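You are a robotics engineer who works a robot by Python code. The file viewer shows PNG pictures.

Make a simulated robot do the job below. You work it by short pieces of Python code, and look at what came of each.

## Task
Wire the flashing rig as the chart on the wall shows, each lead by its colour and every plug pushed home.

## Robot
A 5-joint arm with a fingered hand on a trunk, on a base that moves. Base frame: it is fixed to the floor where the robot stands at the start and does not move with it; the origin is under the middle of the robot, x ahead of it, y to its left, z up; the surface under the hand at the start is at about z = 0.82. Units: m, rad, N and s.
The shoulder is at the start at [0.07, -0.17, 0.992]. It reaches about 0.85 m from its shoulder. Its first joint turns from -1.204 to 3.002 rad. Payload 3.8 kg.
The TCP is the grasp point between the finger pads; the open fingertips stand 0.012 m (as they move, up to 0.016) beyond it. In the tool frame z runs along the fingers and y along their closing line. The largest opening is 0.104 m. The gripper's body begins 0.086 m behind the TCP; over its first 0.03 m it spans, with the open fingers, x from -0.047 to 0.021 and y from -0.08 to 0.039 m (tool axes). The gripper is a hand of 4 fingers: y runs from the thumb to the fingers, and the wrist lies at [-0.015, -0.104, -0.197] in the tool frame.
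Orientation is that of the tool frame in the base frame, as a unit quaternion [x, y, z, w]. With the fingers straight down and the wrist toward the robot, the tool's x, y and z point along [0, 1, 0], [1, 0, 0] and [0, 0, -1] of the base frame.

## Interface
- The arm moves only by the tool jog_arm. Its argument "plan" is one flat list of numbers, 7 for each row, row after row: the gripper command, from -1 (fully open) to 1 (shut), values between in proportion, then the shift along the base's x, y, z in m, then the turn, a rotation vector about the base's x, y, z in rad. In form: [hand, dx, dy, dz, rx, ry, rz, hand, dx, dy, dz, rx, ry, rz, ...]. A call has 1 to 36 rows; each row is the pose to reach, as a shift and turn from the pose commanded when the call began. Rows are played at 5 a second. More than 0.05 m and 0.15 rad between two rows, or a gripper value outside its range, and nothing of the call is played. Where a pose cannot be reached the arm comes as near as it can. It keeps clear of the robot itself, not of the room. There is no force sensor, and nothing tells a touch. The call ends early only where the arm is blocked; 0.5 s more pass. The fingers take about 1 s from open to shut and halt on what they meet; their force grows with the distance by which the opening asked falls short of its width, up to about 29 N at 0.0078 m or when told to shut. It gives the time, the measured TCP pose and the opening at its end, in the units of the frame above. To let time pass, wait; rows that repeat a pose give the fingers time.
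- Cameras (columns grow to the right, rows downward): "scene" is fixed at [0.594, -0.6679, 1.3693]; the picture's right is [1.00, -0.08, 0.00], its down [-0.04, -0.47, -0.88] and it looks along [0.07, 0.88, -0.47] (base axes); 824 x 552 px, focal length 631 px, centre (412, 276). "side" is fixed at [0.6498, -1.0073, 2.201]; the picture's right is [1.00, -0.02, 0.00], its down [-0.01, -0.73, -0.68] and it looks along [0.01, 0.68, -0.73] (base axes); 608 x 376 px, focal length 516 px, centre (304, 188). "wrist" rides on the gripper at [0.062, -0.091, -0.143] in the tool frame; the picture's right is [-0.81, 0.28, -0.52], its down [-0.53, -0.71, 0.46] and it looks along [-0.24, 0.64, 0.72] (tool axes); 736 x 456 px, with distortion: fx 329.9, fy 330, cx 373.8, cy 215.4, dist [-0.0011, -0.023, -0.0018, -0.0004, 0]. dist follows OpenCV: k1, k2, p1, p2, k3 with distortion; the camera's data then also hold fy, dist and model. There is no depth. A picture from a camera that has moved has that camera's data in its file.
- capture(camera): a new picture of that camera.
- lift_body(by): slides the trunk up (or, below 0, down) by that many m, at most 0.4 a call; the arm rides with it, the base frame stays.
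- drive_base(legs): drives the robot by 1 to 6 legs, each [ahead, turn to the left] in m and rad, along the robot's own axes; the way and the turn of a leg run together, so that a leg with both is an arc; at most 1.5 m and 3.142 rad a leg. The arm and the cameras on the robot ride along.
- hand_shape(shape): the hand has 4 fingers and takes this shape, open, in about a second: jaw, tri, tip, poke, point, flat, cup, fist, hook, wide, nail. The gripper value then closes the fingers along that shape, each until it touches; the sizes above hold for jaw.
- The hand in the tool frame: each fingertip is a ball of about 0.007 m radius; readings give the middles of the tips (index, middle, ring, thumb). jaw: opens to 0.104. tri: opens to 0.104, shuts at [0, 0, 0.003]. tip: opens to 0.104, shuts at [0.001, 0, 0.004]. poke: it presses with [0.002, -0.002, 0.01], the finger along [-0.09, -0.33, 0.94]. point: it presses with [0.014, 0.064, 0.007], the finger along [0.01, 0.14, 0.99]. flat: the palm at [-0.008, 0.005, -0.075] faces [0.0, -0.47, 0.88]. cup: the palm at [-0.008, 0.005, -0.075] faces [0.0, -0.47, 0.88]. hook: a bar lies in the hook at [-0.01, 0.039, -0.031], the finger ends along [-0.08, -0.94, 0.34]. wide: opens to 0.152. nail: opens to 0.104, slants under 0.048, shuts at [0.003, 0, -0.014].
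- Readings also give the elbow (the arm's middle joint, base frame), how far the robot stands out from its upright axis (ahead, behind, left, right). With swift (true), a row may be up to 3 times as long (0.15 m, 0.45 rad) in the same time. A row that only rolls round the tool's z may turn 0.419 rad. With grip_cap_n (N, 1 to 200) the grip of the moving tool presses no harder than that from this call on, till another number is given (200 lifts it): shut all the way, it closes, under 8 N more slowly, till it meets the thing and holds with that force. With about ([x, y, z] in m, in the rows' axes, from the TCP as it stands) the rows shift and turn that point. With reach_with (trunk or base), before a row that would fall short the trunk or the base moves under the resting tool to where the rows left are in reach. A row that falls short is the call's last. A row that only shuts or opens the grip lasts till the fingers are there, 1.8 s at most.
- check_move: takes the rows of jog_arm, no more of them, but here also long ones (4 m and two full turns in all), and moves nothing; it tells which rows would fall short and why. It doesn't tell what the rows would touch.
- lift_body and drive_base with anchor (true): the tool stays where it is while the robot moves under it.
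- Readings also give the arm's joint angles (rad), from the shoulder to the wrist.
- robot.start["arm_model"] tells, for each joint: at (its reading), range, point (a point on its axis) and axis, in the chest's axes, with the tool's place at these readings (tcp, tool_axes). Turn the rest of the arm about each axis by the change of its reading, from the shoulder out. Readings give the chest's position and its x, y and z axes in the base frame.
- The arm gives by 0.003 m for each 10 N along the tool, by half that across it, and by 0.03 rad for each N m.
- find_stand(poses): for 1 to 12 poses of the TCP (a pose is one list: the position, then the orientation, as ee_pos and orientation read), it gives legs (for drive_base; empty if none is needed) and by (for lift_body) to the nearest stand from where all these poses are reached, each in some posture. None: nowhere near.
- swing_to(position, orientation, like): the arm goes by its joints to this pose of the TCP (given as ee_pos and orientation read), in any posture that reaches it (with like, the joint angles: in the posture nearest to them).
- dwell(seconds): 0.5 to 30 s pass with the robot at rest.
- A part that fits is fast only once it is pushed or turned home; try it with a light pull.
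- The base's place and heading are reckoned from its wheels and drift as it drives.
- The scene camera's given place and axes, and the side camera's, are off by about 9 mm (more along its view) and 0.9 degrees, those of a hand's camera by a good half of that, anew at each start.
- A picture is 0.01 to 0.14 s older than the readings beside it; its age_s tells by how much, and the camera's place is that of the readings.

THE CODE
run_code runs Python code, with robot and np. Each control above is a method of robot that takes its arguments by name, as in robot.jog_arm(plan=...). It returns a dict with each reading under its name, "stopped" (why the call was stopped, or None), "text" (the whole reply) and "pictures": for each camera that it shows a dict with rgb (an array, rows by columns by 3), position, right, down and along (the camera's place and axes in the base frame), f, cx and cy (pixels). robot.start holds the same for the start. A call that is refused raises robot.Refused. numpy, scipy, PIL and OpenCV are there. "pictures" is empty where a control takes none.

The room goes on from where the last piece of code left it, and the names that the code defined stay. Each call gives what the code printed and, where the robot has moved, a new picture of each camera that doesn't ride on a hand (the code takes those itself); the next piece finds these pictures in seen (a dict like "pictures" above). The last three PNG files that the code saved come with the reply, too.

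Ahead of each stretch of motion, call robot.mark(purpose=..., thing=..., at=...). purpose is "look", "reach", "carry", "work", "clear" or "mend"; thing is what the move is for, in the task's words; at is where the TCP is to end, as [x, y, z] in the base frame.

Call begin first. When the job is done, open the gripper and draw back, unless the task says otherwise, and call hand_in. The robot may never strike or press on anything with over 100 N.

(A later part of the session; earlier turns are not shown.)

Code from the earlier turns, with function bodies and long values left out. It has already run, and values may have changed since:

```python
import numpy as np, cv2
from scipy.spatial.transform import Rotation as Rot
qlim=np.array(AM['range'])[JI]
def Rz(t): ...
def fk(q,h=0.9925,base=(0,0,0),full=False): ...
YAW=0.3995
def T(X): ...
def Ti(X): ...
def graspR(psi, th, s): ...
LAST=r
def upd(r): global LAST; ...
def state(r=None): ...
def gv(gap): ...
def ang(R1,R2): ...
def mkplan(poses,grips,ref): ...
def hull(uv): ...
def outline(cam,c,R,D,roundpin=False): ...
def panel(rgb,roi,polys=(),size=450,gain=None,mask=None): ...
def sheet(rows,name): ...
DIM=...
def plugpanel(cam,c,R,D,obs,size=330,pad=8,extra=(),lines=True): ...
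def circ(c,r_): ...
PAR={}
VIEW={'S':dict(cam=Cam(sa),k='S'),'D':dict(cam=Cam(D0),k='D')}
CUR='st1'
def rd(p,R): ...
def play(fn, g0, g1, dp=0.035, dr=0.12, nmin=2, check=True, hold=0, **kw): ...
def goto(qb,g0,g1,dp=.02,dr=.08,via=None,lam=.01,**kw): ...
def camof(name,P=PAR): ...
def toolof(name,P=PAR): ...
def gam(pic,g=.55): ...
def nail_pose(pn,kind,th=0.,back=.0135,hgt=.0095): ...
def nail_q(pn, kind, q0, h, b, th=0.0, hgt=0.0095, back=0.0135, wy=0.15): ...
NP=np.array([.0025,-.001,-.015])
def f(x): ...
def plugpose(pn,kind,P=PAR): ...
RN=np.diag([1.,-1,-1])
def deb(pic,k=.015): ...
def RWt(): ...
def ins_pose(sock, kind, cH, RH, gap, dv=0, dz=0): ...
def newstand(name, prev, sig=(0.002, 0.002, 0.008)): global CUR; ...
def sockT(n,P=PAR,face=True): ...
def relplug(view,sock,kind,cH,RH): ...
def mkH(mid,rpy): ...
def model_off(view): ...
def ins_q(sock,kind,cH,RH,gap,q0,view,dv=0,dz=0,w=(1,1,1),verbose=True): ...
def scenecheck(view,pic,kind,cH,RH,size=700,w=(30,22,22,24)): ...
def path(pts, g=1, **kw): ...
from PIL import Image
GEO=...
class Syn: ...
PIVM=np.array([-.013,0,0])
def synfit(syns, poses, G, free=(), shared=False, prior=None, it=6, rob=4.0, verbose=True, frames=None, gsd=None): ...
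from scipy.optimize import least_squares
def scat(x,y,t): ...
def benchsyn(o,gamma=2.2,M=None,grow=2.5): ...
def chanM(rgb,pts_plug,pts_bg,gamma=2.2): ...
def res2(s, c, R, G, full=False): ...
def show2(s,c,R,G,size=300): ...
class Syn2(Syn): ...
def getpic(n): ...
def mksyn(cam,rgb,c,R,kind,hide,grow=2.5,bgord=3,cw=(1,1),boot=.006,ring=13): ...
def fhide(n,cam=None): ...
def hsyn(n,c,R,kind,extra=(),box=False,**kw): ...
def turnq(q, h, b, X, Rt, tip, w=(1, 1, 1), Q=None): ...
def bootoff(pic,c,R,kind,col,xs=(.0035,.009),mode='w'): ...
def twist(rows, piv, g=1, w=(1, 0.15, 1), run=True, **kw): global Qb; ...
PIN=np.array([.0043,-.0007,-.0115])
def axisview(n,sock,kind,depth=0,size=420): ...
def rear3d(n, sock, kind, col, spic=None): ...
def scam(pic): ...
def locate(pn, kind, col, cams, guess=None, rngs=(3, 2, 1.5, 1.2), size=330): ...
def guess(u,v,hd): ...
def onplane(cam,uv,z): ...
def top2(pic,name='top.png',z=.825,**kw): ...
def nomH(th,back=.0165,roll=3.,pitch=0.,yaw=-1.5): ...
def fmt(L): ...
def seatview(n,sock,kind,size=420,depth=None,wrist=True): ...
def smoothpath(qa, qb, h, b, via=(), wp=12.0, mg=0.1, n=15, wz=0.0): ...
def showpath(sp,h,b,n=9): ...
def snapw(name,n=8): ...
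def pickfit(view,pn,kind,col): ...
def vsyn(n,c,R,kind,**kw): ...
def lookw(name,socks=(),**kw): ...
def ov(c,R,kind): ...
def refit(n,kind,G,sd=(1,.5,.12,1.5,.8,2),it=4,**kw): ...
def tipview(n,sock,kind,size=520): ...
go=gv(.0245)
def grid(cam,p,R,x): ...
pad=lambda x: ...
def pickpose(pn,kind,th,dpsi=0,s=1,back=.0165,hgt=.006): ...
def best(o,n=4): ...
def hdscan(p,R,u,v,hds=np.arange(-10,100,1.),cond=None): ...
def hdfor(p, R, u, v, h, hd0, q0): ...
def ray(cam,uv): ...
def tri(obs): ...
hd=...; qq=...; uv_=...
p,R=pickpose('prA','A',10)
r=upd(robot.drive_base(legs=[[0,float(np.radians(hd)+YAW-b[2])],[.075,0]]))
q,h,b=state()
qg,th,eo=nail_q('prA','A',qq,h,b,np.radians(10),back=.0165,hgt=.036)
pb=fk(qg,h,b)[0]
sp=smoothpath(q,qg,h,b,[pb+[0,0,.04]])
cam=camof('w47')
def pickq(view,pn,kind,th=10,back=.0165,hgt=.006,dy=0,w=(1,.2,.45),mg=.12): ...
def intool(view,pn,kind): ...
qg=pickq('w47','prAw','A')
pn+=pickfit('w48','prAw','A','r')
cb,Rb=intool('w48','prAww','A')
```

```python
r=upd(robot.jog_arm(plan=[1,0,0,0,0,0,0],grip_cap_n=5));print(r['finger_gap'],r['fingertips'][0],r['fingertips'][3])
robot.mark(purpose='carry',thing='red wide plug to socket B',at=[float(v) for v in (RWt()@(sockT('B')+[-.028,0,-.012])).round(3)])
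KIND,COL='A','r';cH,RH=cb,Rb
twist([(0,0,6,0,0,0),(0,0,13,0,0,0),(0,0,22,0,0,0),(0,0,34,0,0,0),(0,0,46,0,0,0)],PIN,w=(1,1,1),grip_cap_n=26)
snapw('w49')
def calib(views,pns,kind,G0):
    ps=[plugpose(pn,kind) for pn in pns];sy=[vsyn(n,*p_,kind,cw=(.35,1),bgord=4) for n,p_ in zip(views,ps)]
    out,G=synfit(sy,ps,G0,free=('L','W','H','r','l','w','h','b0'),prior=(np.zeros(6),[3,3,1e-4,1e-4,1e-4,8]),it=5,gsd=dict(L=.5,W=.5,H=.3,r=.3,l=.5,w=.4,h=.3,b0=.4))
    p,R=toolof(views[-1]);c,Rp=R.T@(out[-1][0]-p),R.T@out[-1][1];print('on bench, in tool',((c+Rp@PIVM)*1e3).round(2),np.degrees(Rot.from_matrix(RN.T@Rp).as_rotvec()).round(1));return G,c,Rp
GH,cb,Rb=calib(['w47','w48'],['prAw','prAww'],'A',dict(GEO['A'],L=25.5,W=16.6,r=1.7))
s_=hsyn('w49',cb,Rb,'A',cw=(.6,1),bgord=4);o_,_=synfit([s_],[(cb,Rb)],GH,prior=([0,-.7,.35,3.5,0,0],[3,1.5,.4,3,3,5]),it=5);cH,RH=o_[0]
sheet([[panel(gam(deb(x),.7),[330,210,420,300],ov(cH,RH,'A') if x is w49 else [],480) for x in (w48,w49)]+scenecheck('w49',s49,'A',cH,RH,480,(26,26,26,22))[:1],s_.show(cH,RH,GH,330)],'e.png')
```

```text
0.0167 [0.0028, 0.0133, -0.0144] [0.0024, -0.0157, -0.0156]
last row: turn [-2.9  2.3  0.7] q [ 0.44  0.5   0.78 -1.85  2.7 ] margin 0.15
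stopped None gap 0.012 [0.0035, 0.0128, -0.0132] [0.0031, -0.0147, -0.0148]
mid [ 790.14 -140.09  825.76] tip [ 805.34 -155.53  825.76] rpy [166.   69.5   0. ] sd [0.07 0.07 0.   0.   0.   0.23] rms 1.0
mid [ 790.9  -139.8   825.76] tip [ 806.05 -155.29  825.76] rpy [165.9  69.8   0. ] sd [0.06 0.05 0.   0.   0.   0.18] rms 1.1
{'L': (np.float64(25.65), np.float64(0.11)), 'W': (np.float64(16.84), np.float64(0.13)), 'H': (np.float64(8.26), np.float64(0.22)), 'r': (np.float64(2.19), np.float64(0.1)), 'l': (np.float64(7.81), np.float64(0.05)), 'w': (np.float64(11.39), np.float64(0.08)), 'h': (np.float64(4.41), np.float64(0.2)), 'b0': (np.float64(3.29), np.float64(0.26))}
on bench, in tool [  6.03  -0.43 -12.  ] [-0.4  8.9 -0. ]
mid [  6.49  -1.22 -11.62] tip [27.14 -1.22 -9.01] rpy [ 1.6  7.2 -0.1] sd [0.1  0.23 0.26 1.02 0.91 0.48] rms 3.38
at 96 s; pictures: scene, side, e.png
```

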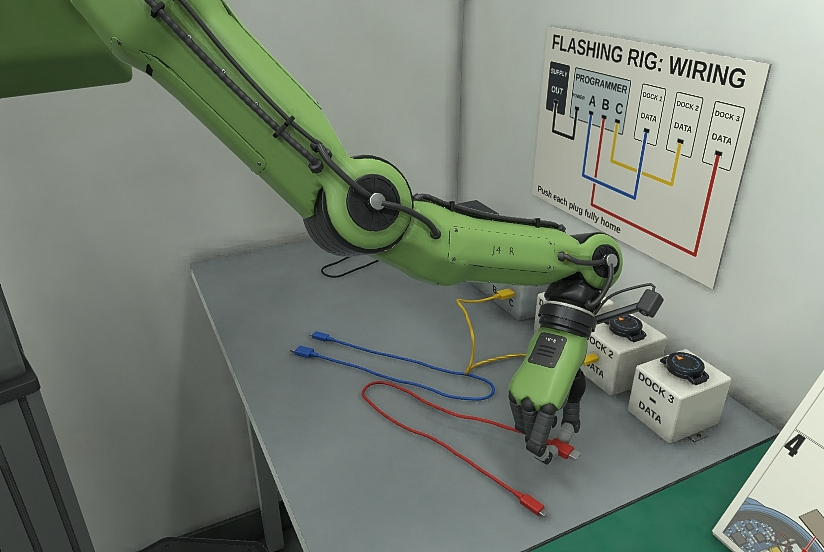

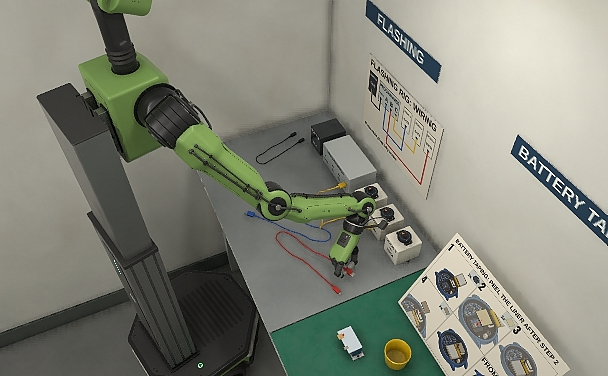

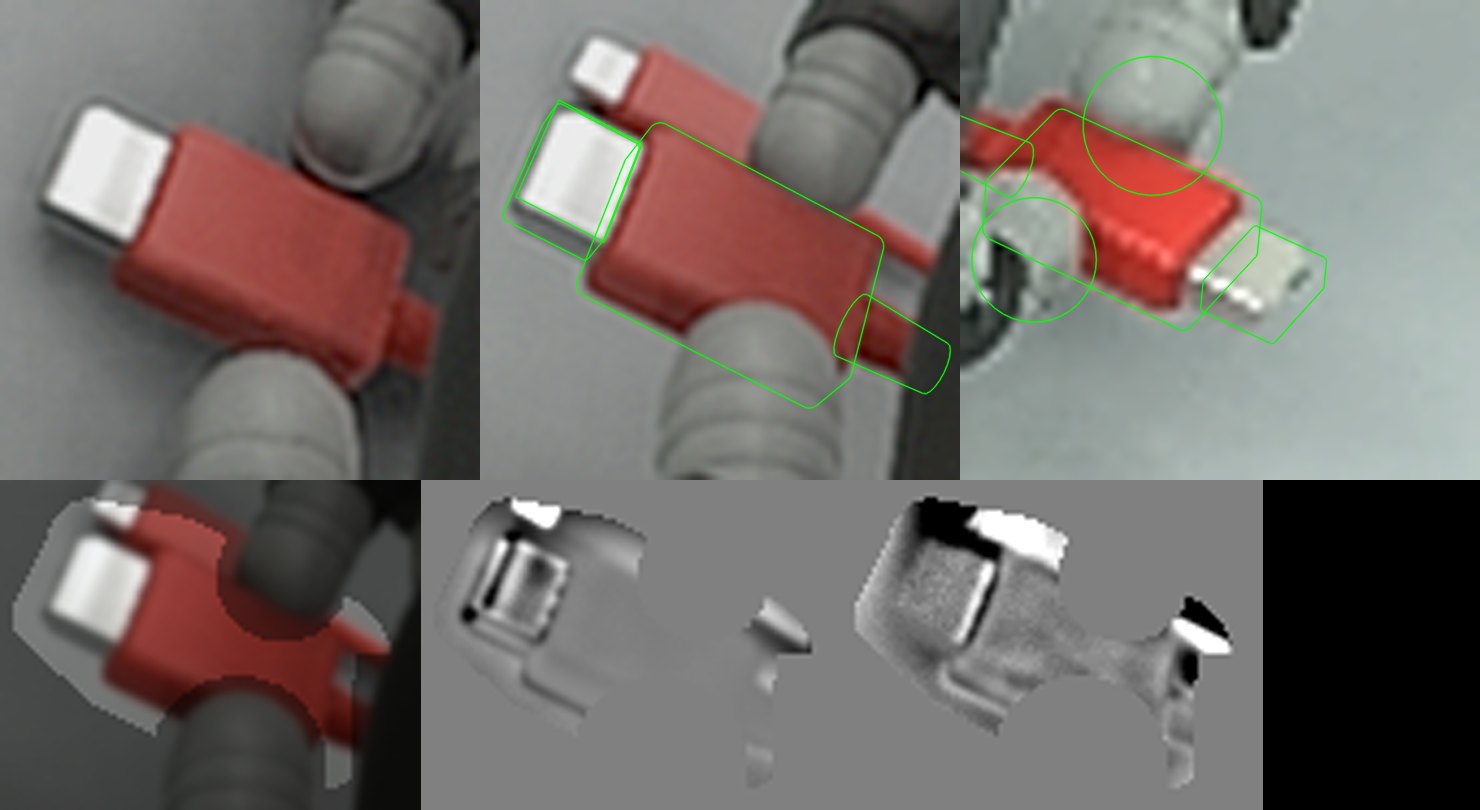

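```python
cam=camof('w49');c_,R_=plugpose('prC','C');ex=[hull(np.r_[np.concatenate(outline(cam,c_,R_,DIM['C'],False))+[-1.5,-1]]),[(398,244),(412,250),(412,265),(399,256)]]
s_=hsyn('w49',cb,Rb,'A',extra=ex,cw=(.6,1),bgord=3,grow=1.8);o_,_=synfit([s_],[(cb,Rb)],GH,prior=([0,-.7,.35,3.5,0,0],[3,1.5,.4,3,3,5]),it=5);cH,RH=o_[0]
p,R=toolof('w49');cs=scam(s49);ft=p+np.array(LAST['fingertips'])@R.T;hd_=[circ(cs(ft[0])[0]+[-1,-1],8),circ(cs(ft[3])[0]+[-.5,-1.3],7),[(530,440),(555,440),(555,470),(530,470)]]
ss=mksyn(cs,s49['rgb'],p+R@cH,R@RH,'A',hd_,grow=.8,bgord=2)
o2,G_=synfit([ss],[(cH,RH)],dict(GH,sig=.55),free=('sig',),frames=[(p,R)],prior=(np.zeros(6),[2,2,2,8,8,8]),it=6,gsd=dict(sig=.1))
sheet([s_.show(cH,RH,GH,330),ss.show(p+R@o2[0][0],R@o2[0][1],G_,330)],'e.png')
```

```text
mid [  6.52  -1.34 -11.56] tip [27.15 -1.44 -8.83] rpy [3.8 7.6 0. ] sd [0.06 0.15 0.19 0.93 0.53 0.33] rms 1.59
mid [  5.61  -0.29 -13.11] tip [ 26.2   -0.58 -10.11] rpy [6.5 8.3 0.3] sd [0.4  0.64 0.57 1.29 1.15 0.55] rms 2.41
{'sig': (np.float64(0.5), np.float64(0.05))}
at 96 s; pictures: e.png
```

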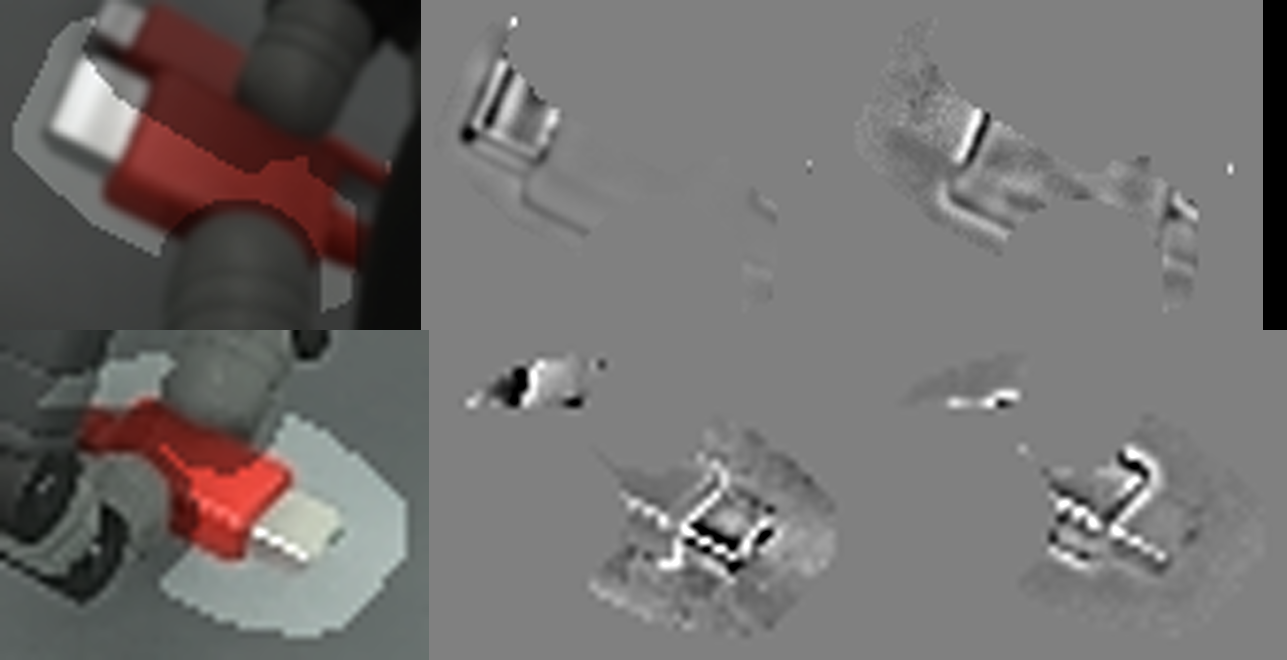

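```python
def setH(rpy):
    global cH,RH
    cH,RH=mkH((cH+RH@PIVM)*1e3,rpy)
setH((4.2,7.8,0));GEO['Ar']=GH;DIM['A'][:]=[.0256,.0168,.0084,.009,.012,.0045]
q,h,b=state();ub=T(np.r_[b[:2],0])
hd,qi,e=hdfor(*rd(*ins_pose('B','A',cH,RH,-.001)),ub[0],ub[1],h,59,np.array([.1,.6,1.1,-1.7,2.4]));print(hd,qi,e)
b2=np.r_[b[:2],np.radians(hd)+YAW]
def tipq(sock,kind,gap,dz,q0,h,b,dv=0,w=(1,1,1),mg=.12):
    p,R=rd(*ins_pose(sock,kind,cH,RH,gap,dv,dz));tip=cH+RH[:,0]*DIM[kind][3];X=p+R@tip
    def f(q_):
        pp,RR=fk(q_,h,b);return np.r_[(pp+RR@tip-X)*300,RWt().T@Rot.from_matrix(RR@R.T).as_rotvec()*w,5*np.maximum(0,mg-np.minimum(q_-qlim[:,0],qlim[:,1]-q_))]
    r=least_squares(f,q0,xtol=1e-12,ftol=1e-13);print('gap',gap,'q',r.x.round(2),'turn',np.degrees(r.fun[3:6]/w).round(1));return r.x
qp=tipq('B','A',.058,.028,qi,h,b2);tipq('B','A',.006,0,qi,h,b2);tipq('B','A',-.014,0,qi,h,b2)
sp=smoothpath(q,qp,h,b,[]);showpath(sp,h,b,4)
for t in np.linspace(0,1,5): showpath(lambda _: qp,h,b+(b2-b)*t,1)
```

```text
56.9303263206229 [ 0.1194  0.5804  1.1729 -1.7923  2.3909] 6.661338147750939e-14
gap 0.058 q [-0.15  0.59  1.62 -1.89  2.53] turn [ 2.3 -6.1  4.9]
gap 0.006 q [ 0.1   0.58  1.21 -1.81  2.4 ] turn [-0.1 -0.1  0. ]
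gap -0.014 q [ 0.16  0.59  1.11 -1.76  2.37] turn [ 0.4  0.1 -0. ]
[ 0.44  0.5   0.78 -1.86  2.7 ] [ 0.672 -0.432  0.86 ] z [ 0.02 -0.19 -0.98] hd -67 wrist [ 0.76 -0.34  1.05] cam [ 0.78 -0.43  1.01] elb [ 0.5  -0.3   1.14]
[ 0.26  0.52  1.08 -1.87  2.64] [ 0.664 -0.431  0.862] z [ 0.11 -0.19 -0.98] hd -58 wrist [ 0.72 -0.33  1.05] cam [ 0.76 -0.41  1.01] elb [ 0.45 -0.32  1.12]
[ 0.07  0.55  1.36 -1.88  2.59] [ 0.637 -0.43   0.868] z [ 0.16 -0.19 -0.97] hd -48 wrist [ 0.67 -0.31  1.06] cam [ 0.72 -0.39  1.02] elb [ 0.4  -0.34  1.11]
[-0.15  0.59  1.62 -1.89  2.53] [ 0.592 -0.428  0.878] z [ 0.17 -0.18 -0.97] hd -38 wrist [ 0.61 -0.3   1.06] cam [ 0.67 -0.37  1.03] elb [ 0.34 -0.36  1.12]
[-0.15  0.59  1.62 -1.89  2.53] [ 0.592 -0.428  0.878] z [ 0.17 -0.18 -0.97] hd -38 wrist [ 0.61 -0.3   1.06] cam [ 0.67 -0.37  1.03] elb [ 0.34 -0.36  1.12]
[-0.15  0.59  1.62 -1.89  2.53] [ 0.658 -0.348  0.878] z [ 0.2  -0.14 -0.97] hd -27 wrist [ 0.65 -0.22  1.06] cam [ 0.73 -0.27  1.03] elb [ 0.4  -0.33  1.12]
[-0.15  0.59  1.62 -1.89  2.53] [ 0.708 -0.258  0.878] z [ 0.22 -0.1  -0.97] hd -17 wrist [ 0.68 -0.13  1.06] cam [ 0.76 -0.17  1.03] elb [ 0.45 -0.29  1.12]
[-0.15  0.59  1.62 -1.89  2.53] [ 0.741 -0.159  0.878] z [ 0.24 -0.06 -0.97] hd -6 wrist [ 0.69 -0.04  1.06] cam [ 0.78 -0.07  1.03] elb [ 0.49 -0.24  1.12]
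[-0.15  0.59  1.62 -1.89  2.53] [ 0.755 -0.057  0.878] z [ 0.24 -0.02 -0.97] hd 5 wrist [0.68 0.05 1.06] cam [0.77 0.04 1.03] elb [ 0.53 -0.18  1.12]
at 96 s; pictures: none, as the robot has not moved
```

```python
play(lambda t: fk(sp(t),h,b),1,1,dp=.025,dr=.11)
r=upd(robot.drive_base(legs=[[0,float(b2[2]-state()[2][2])]]));print(r['stopped']);newstand('st6','st5',(.003,.003,.008));q,h,b=state();print(q,h,T(np.r_[b[:2],0]),np.degrees(b[2]-YAW))
lookw('w50',['A','B'],rngs=(8,4,2,1.5));Image.fromarray(w50['rgb']).save('w.png');print(LAST['fingertips'][0],LAST['fingertips'][3])
s_=hsyn('w50',cH,RH,'A',bgord=4);o_,_=synfit([s_],[(cH,RH)],GH,prior=(np.zeros(6),[1,.5,.15,1.5,1,3]),it=5);c_,R_=o_[0]
p,R=toolof('w50');print('boot in the scene picture',[bootoff(s50,p+R@c_,R@R_,'A','r',xs)[:2] for xs in ((.0035,.009),(.008,.013))])
sheet([s_.show(c_,R_,GH,380),scenecheck('w50',s50,'A',c_,R_,420,(34,22,22,24))],'syn.png')
```

```text
8 rows; stopped None err mm (bench axes) [-0.4435  0.4181 -1.8348] deg 0.35 gap 0.012 h 1.4008
None
[-0.145  0.585  1.62  -1.897  2.532] 1.4008 [ 0.1947 -0.0318  0.    ] 57.09605030562518
w50 drift [-0.5 -1.2  2.2] noise [-0.   0.1  0.4 -2.5 -0.9 -0.2] edges 205 0.47 {'A': array([-0.33,  0.09]), 'B': array([-0.16, -0.03])}
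[0.0035, 0.0128, -0.0132] [0.0031, -0.0147, -0.0148]
mid [  6.66  -1.23 -11.7 ] tip [27.21 -1.36 -8.44] rpy [1.  9.  0.3] sd [0.04 0.1  0.12 0.38 0.33 0.18] rms 1.96
boot in the scene picture [(np.float64(-1.5), np.float64(-1.6)), (np.float64(-1.48), np.float64(-1.39))]
at 101 s; pictures: scene, side, w.png, syn.png
```

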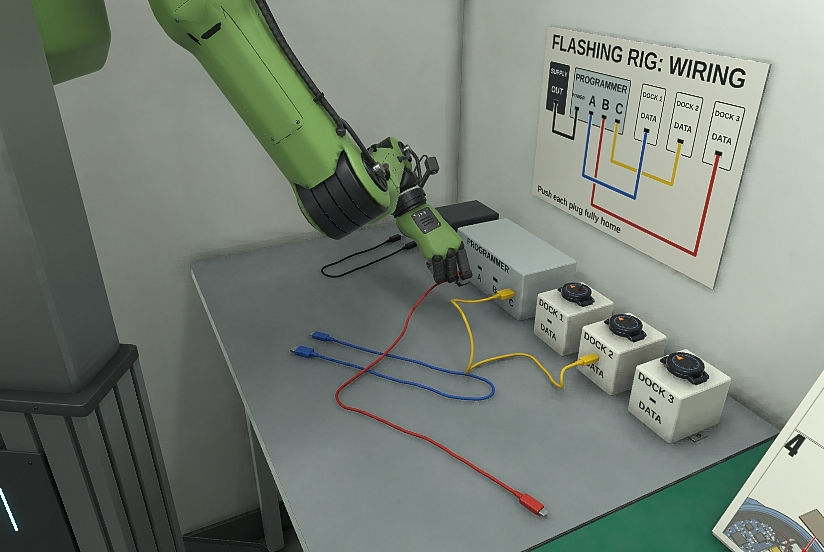

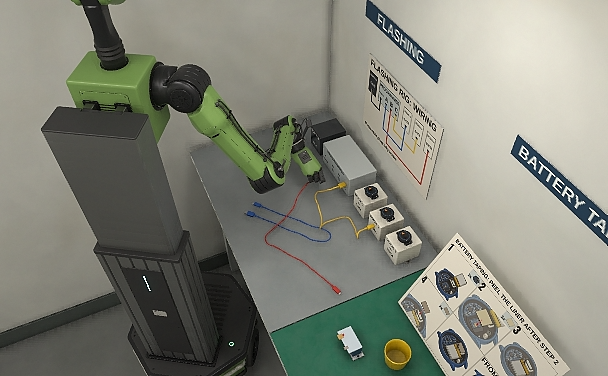

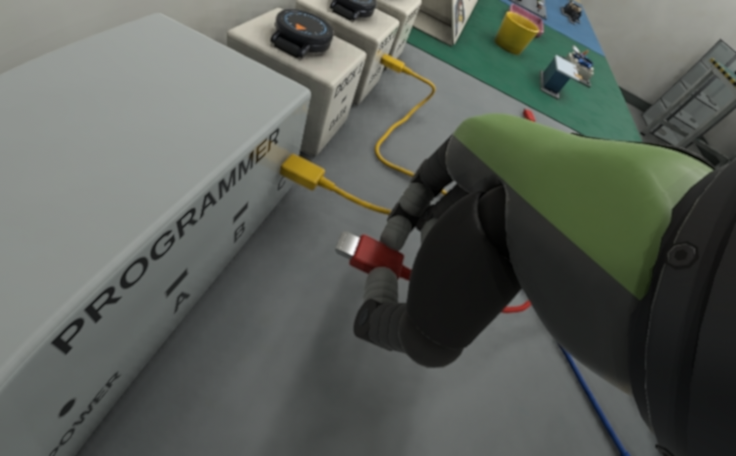

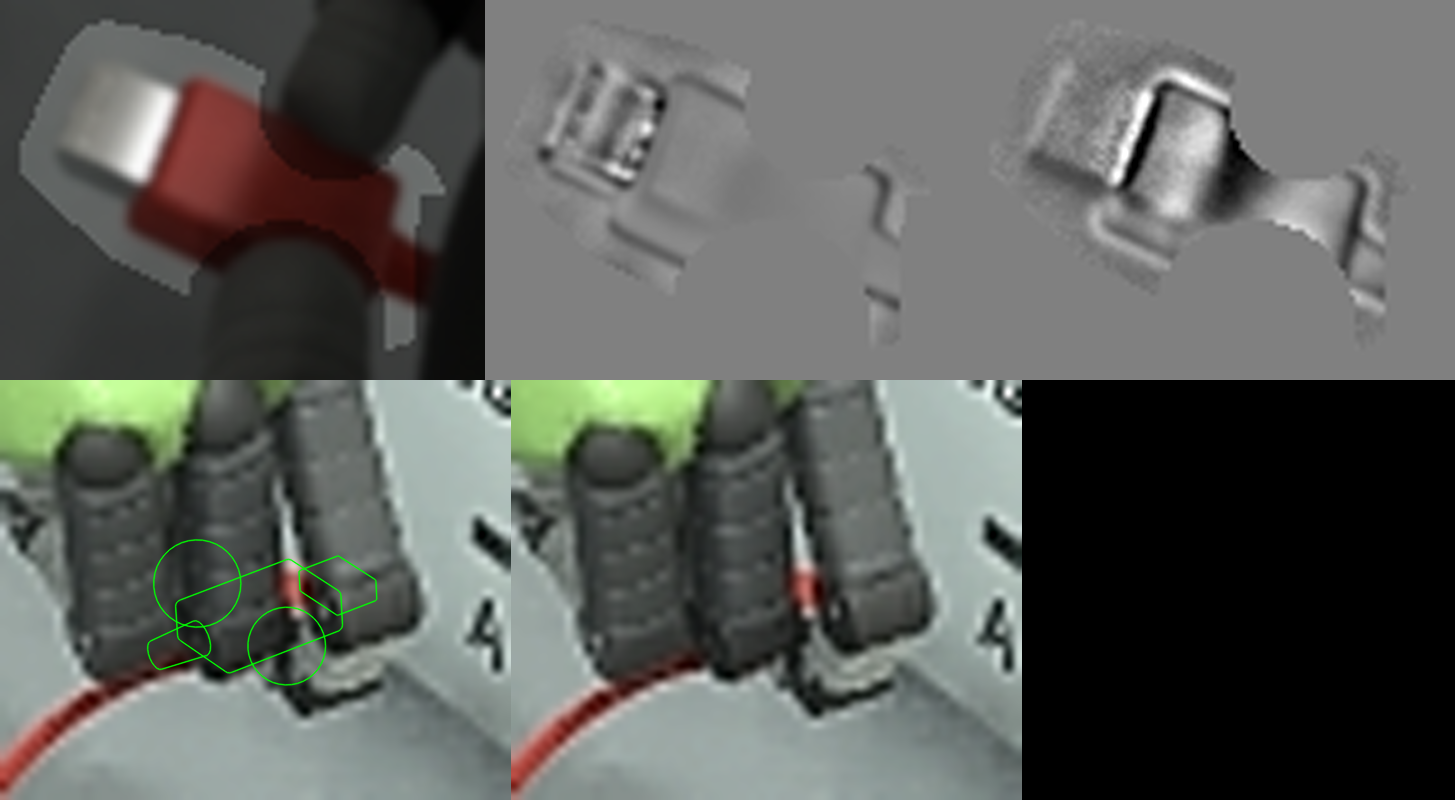

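```python
cH,RH=c_,R_;setH((2.8,8.7,.2))
qn=ins_q('B','A',cH,RH,.007,qi,'w50');goto(qn,1,1,dp=.012)
lookw('w51',stand=False,rngs=(6,3,1.2));relplug('w51','B','A',cH,RH)
c_,R_=refit('w51','A',GH,sd=(1,.5,.12,.7,.8,2));relplug('w51','B','A',c_,R_)
sheet([tipview('w51','B','A')],'e.png');Image.fromarray(w51['rgb']).save('w.png')
```

```text
gap 0.007 q [ 0.0708  0.5812  1.2393 -1.8031  2.4308] pos err 0.0 turn left [-1.43  0.65 -0.44] margin 0.2
7 rows; stopped None err mm (bench axes) [-0.1557 -0.5695 -2.1005] deg 0.26 gap 0.012 h 1.4008
w51 drift [-0.5 -1.2  2.2] noise [-0.1 -0.9 -0.3 -1.7  0.2  0.2] edges 278 0.18 {}
w51 tip - socket (u,v,z) mm [-7.33 -0.92 -0.94] roll,pitch,yaw [-1.3 -0.7  0.3]
mid [  6.53  -1.27 -11.77] tip [27.06 -1.29 -8.37] rpy [ 1.4  9.4 -0. ] sd [0.05 0.08 0.1  0.36 0.34 0.21] rms 1.36
w51 tip - socket (u,v,z) mm [-7.47 -1.04 -1.16] roll,pitch,yaw [-2.7 -0.  -0.1]
at 103 s; pictures: scene, side, e.png, w.png
```

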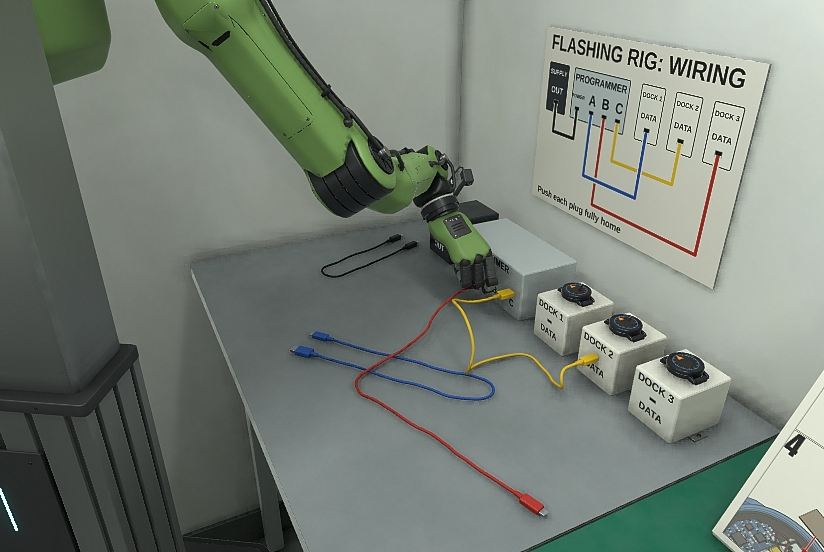

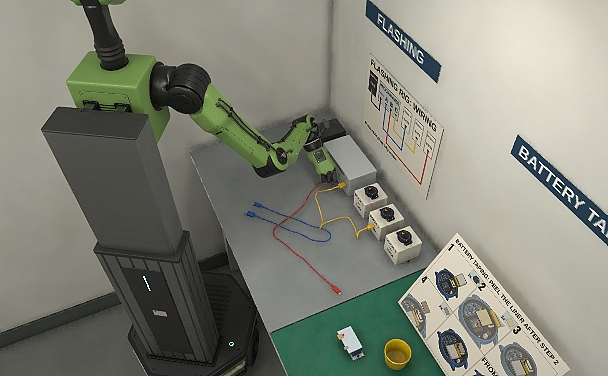

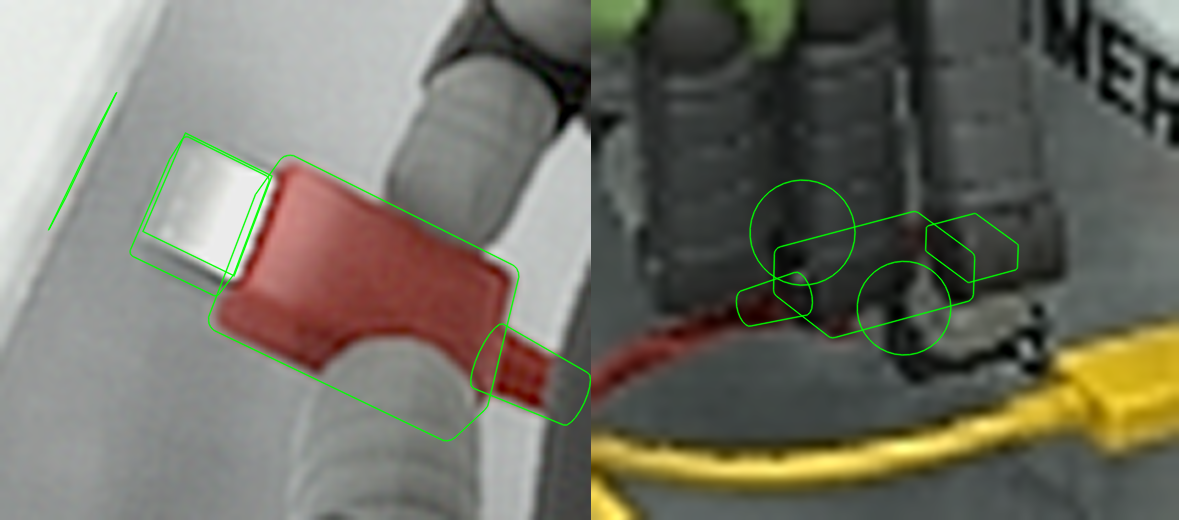

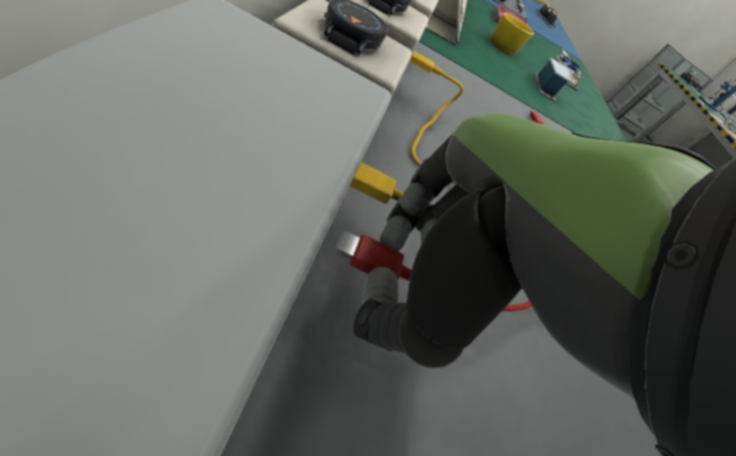

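```python
setH((2.3,9.1,.1));tip,e=relplug('w51','B','A',cH,RH);d=-tip*1e3+[-2,.1,.15]
path([d*[.35,.6,.6],d*[.7,1,1],d])
lookw('w52',stand=False,rngs=(4,2.5,1.2));relplug('w52','B','A',cH,RH)
sheet([tipview('w52','B','A')],'e.png')
```

```text
w51 tip - socket (u,v,z) mm [-7.33 -0.99 -1.09] roll,pitch,yaw [-1.8 -0.4  0.1]
w52 drift [-0.5 -1.2  2.2] noise [-0.2 -1.  -0.6 -1.7  0.1 -0.6] edges 292 0.18 {}
w52 tip - socket (u,v,z) mm [-2.27 -0.48  1.03] roll,pitch,yaw [-1.8 -0.4  0.1]
at 104 s; pictures: scene, side, e.png
```

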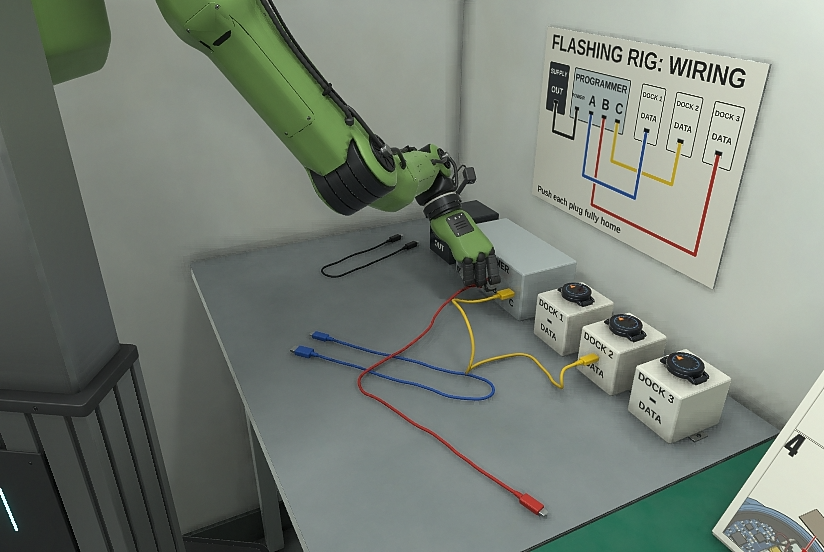

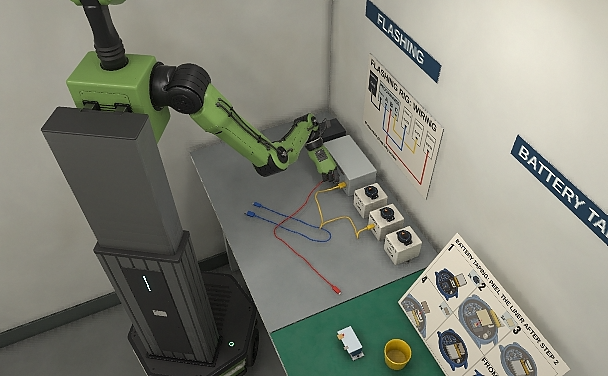

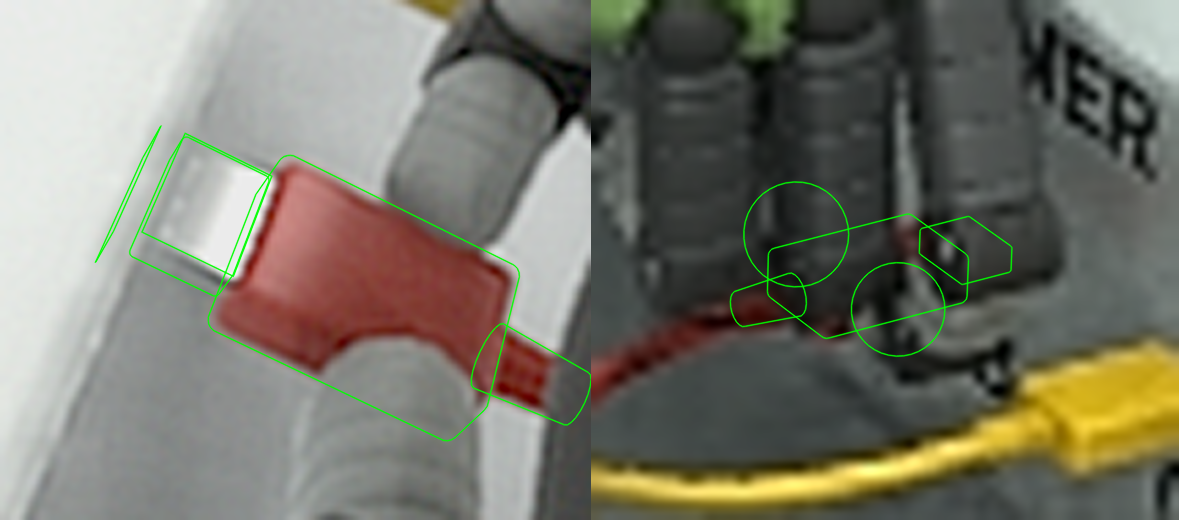

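```python
def jac(q,h,b,tip):
    p,R,P,A=fk(q,h,b,True);X=p+R@tip;Q=Rz(-PAR[CUR][2])@RWt();return Q.T@np.cross(A,X-P).T,Q.T@A.T
tipv=cH+RH[:,0]*DIM['A'][3]
def dqof(n0,n1,cmd):
    q,h,b=state(VIEW[n0]['rd']);Jp,Jr=jac(q,h,b,tipv);p0,R0=toolof(n0);p1,R1=toolof(n1);Q=RWt()
    dp=Q.T@(p1+R1@tipv-p0-R0@tipv);dr=Q.T@Rot.from_matrix(R1@R0.T).as_rotvec();A=np.r_[Jp*1e3,Jr*100]
    dqa=np.linalg.lstsq(A,np.r_[dp*1e3,dr*100],rcond=None)[0];dqc=np.linalg.lstsq(A,np.r_[cmd,0,0,0],rcond=None)[0]
    print(n0,n1,'cmd',np.round(cmd,2),'got',(dp*1e3).round(2),'\n  dq cmd',(dqc*1e3).round(1),'got',(dqa*1e3).round(1),'read',((state(VIEW[n1]['rd'])[0]-q)*1e3).round(1))
dqof('w51','w52',d);dqof('w38','w39',[4.74,1.61,1.33])
q,h,b=state();Jp,Jr=jac(q,h,b,tipv);print(Jp.round(2));A=np.r_[Jp*1e3,Jr*100]
for cmd in ([2,0,0],[2,.7,-.9],[0,1,0],[0,0,1]): print(cmd,(np.linalg.lstsq(A,np.r_[cmd,0,0,0],rcond=None)[0]*1e3).round(1))
print((state(VIEW['w51']['rd'])[0]-state(VIEW['w50']['rd'])[0]).round(3),(state(VIEW['w38']['rd'])[0]-state(VIEW['w37']['rd'])[0]).round(3))
```

```text
w51 w52 cmd [5.33 1.09 1.24] got [5.06 0.51 2.12] 
  dq cmd [ 15.9   3.6 -19.6   6.9  -9.4] got [ 12.8   4.8 -14.2   3.9  -7.8] read [ 14.   5. -14.   5.  -9.]
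w38 w39 cmd [4.74 1.61 1.33] got [4.   2.13 1.77] 
  dq cmd [ 19.7   3.  -24.9  13.  -11.5] got [ 17.    2.5 -18.2   8.6 -10.7] read [ 18.   2. -20.  10. -12.]
[[ 0.29  0.45  0.09  0.15  0.03]
 [ 0.45 -0.33  0.32  0.16 -0.03]
 [ 0.26  0.38  0.18 -0.04  0.03]]
[2, 0, 0] [ 5.5  1.3 -9.   4.6 -3.3]
[2, 0.7, -0.9] [  7.7  -0.3 -12.8   7.4  -3.7]
[0, 1, 0] [ 2.1 -1.  -0.7 -0.4 -0.5]
[0, 0, 1] [-0.8  0.9  3.8 -3.5 -0.1]
[ 0.213 -0.004 -0.379  0.096 -0.099] [ 0.138  0.043 -0.222  0.165 -0.142]
at 104 s; pictures: none, as the robot has not moved
```

```python
robot.mark(purpose='work',thing='red wide plug into socket B',at=[float(v) for v in (np.array(LAST['ee_pos'])+Ti([.013,0,0])).round(3)])
path([(.9,.45,-.55),(1.9,.7,-.85)])
lookw('w53',stand=False,rngs=(4,2.5,1.2));tip,e=relplug('w53','B','A',cH,RH)
if np.abs(tip[1:]).max()<.00055:
    path([(u,v,0) for u,v in ((1.2,0),(2.4,.1),(3.7,.3),(5,.5),(6.3,.7),(7.6,.8))])
    lookw('w54',stand=False,rngs=(4,2.5,1.2));relplug('w54','B','A',cH,RH);print(LAST['finger_gap'],LAST['fingertips'][0],LAST['fingertips'][3])
    sheet([tipview('w54','B','A'),seatview('w54','B','A',depth=0)],'e.png')
```

```text
w53 drift [-0.5 -1.2  2.2] noise [ 0.4 -0.5 -0.4 -1.1  0.2 -1.1] edges 287 0.21 {}
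w53 tip - socket (u,v,z) mm [0.49 0.23 0.32] roll,pitch,yaw [-1.7 -0.4  0.1]
w54 drift [-0.5 -1.2  2.2] noise [ 0.1 -0.8  0.1  0.1 -0.6  1.1] edges 281 0.21 {}
w54 tip - socket (u,v,z) mm [ 4.84  0.83 -0.66] roll,pitch,yaw [-1.5 -0.1  0. ]
0.0114 [0.0032, 0.0124, -0.0136] [0.0021, -0.0144, -0.0148]
at 106 s; pictures: scene, side, e.png
```

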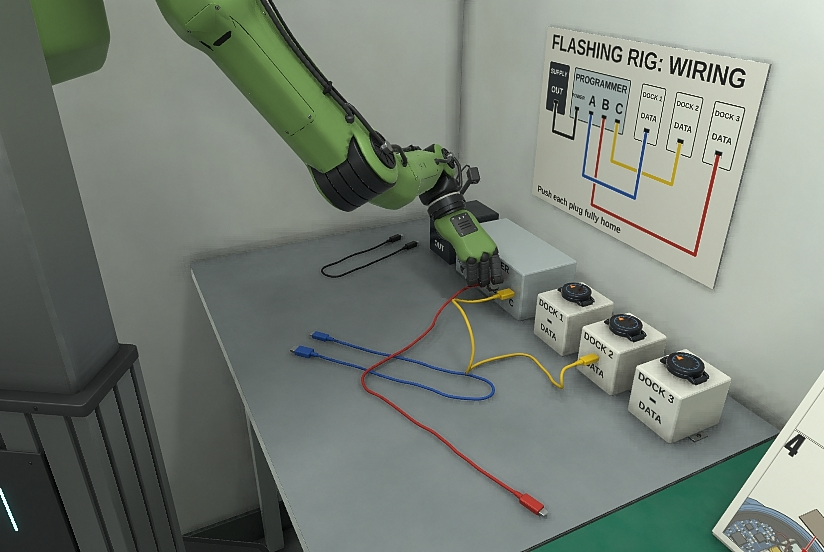

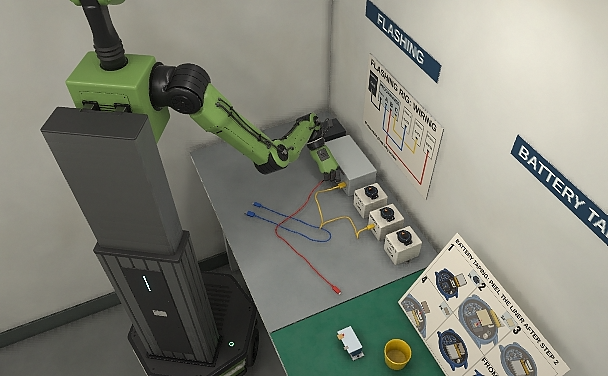

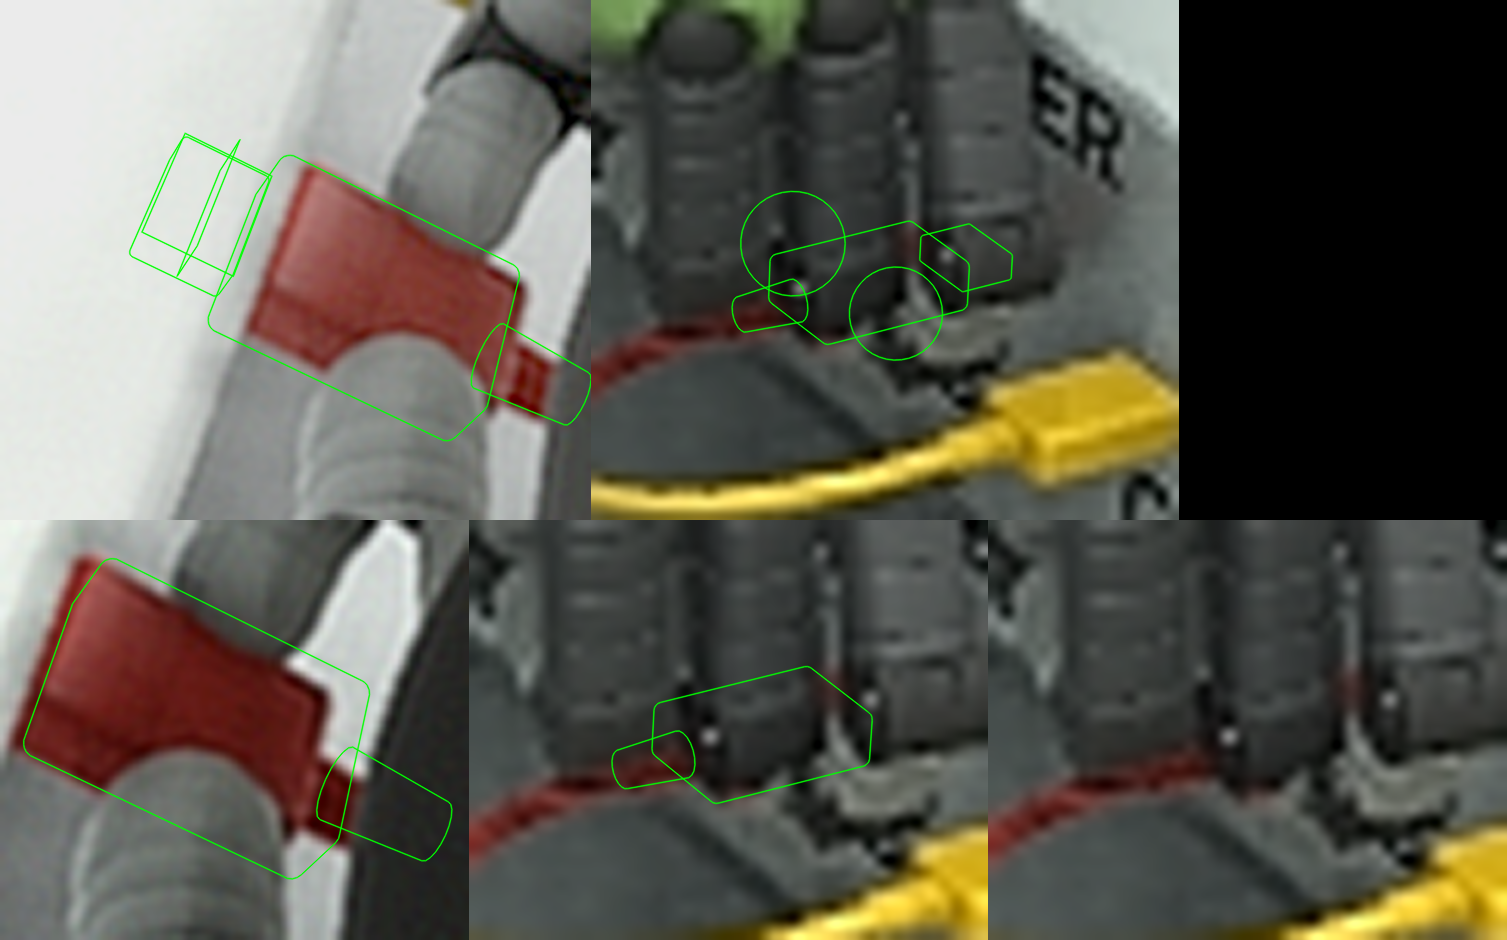

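```python
path([(1,-.5,.4),(2.3,-.9,.8),(3.8,-.9,.8),(5.3,-.9,.8),(6.8,-.9,.8),(8.2,-.8,.8),(9.4,-.7,.8),(10.5,-.6,.8)])
lookw('w55',stand=False,rngs=(4,2.5,1.2));relplug('w55','B','A',cH,RH);print(LAST['finger_gap'],LAST['fingertips'][0],LAST['fingertips'][3])
sheet([tipview('w55','B','A'),seatview('w55','B','A')],'e.png')
```

```text
w55 drift [-0.5 -1.2  2.2] noise [ 0.5 -0.4  0.9  0.3 -1.   1.4] edges 251 0.2 {}
w55 tip - socket (u,v,z) mm [11.8  -0.3   0.55] roll,pitch,yaw [-1.5 -0.  -0.1]
0.0113 [0.0032, 0.0124, -0.0136] [0.0015, -0.0143, -0.0148]
at 108 s; pictures: scene, side, e.png
```

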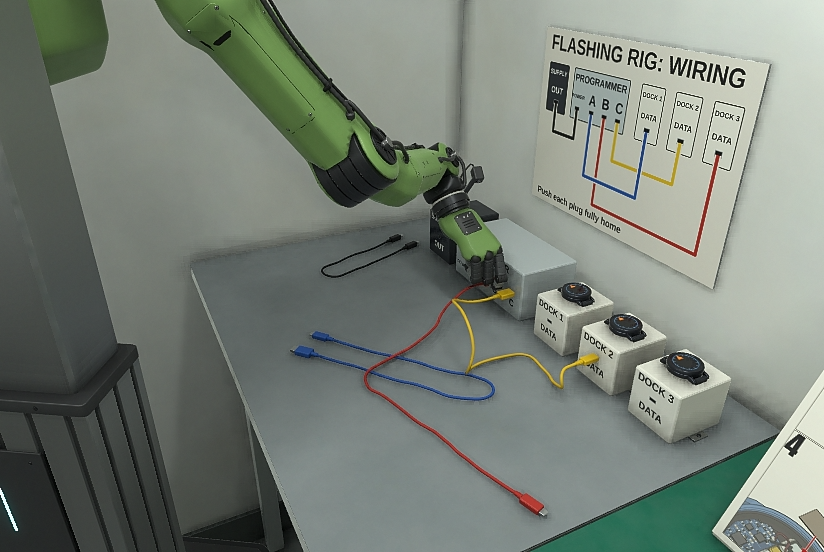

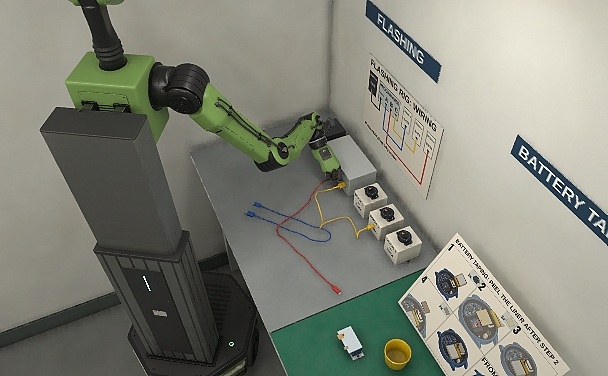

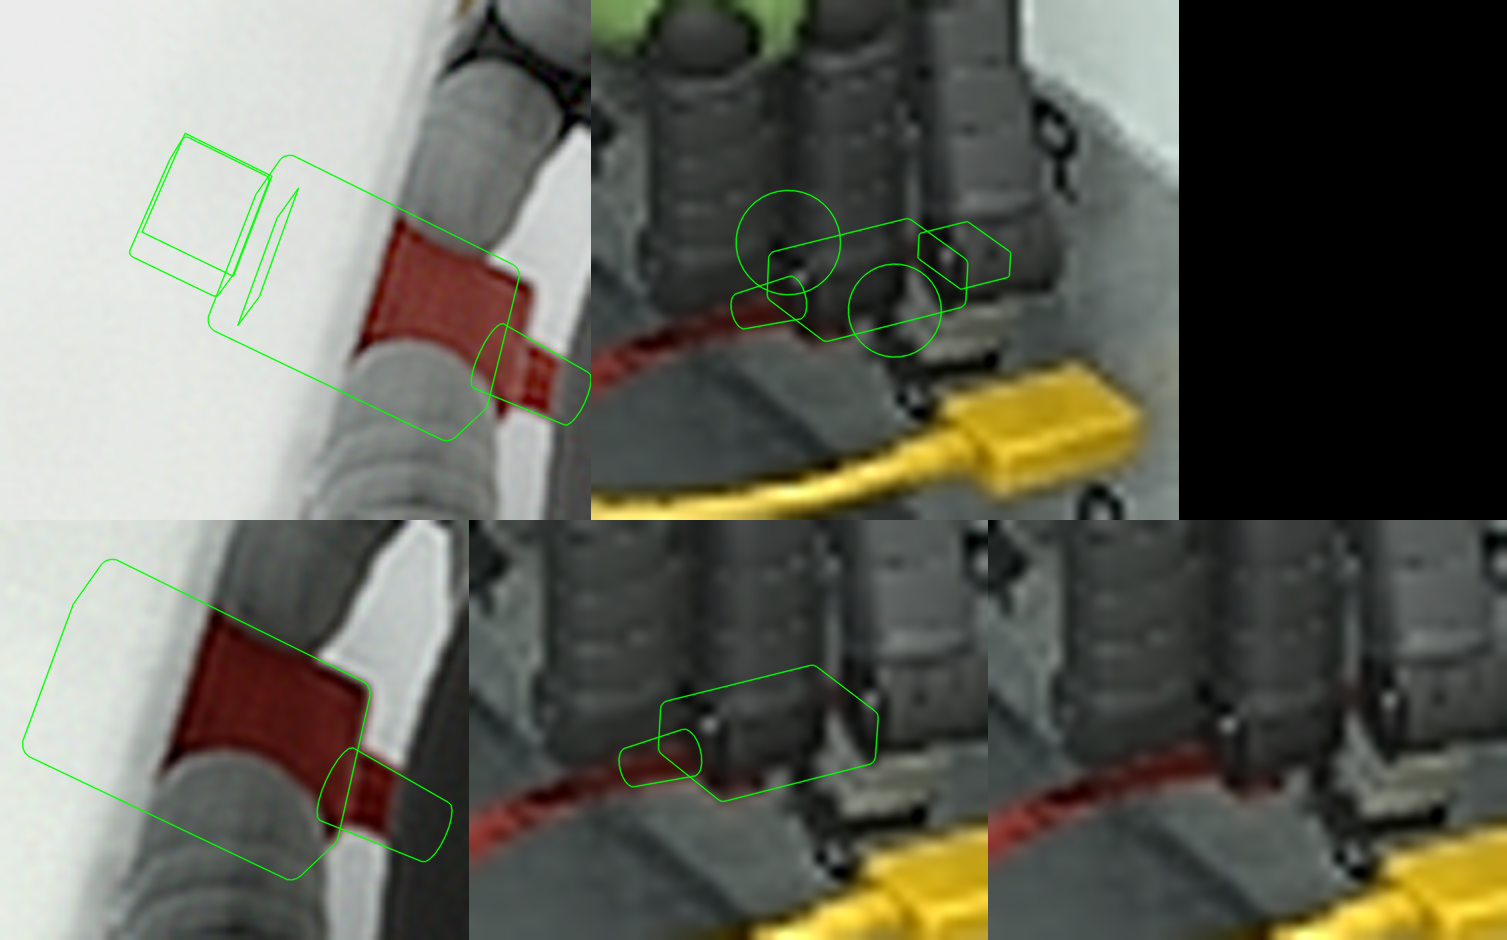

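```python
robot.mark(purpose='clear',thing='red wide plug in socket B',at=[float(v) for v in (np.array(LAST['ee_pos'])+Ti([-.055,0,.04])).round(3)])
go=gv(.0225)
def leave(lag,g,gap=.05,dz=.04,dv=0.):
    # unload, open, then rise and draw back along poses the arm can hold
    q,h,b=state();p,R=fk(q,h,b);Q=Rz(-PAR[CUR][2])@RWt();X=p+R@PIN;ps=[];qn=q
    rows=[(-lag/2,0,0),(-lag,0,0),(-lag,0,0),(-lag-1,dv*.5,6),(-lag-7,dv,18)]+[(-lag-7-(gap*1e3-lag-7)*s,dv,18+(dz*1e3-18)*t) for s,t in ((.35,.55),(.75,.9),(1,1))]
    for r_ in rows:
        def f(q_):
            pp,RR=fk(q_,h,b);return np.r_[(pp+RR@PIN-X-Q@np.array(r_)*1e-3)*300,Rot.from_matrix(RR@R.T).as_rotvec(),5*np.maximum(0,.12-np.minimum(q_-qlim[:,0],qlim[:,1]-q_))]
        if not ps or r_!=last: qn=least_squares(f,qn,xtol=1e-12,ftol=1e-13).x
        last=r_;ps.append(fk(qn,h,b))
    plan=mkplan(ps,[1,1]+[g]*(len(ps)-2),(p,R));c=robot.check_move(plan=plan)['text'];print(c[:80],qn.round(2),np.degrees(ang(ps[-1][1],R)).round(1));assert c.startswith('every')
    r=upd(robot.jog_arm(plan=plan));print('stopped',r['stopped'],r['finger_gap'])
leave(6.8,go,gap=.06,dz=.035,dv=1)
lookw('w56',stand=False)
sheet([seatview('w56','B','A'),seatview('w56','C','A')],'e.png');Image.fromarray(w56['rgb']).save('w.png');top2(s56)
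None
```

```text
every row is in reach
fingertips at the last pose, as now bent (base frame): [[0 [-0.15  0.61  1.63 -1.89  2.54] 8.6
stopped None 0.0229
w56 drift [-0.5 -1.2  2.2] noise [ 0.2 -0.8 -0.7 -0.1  0.7  0.2] edges 234 0.42 {}
at 111 s; pictures: scene, side, e.png, w.png, top.png
```

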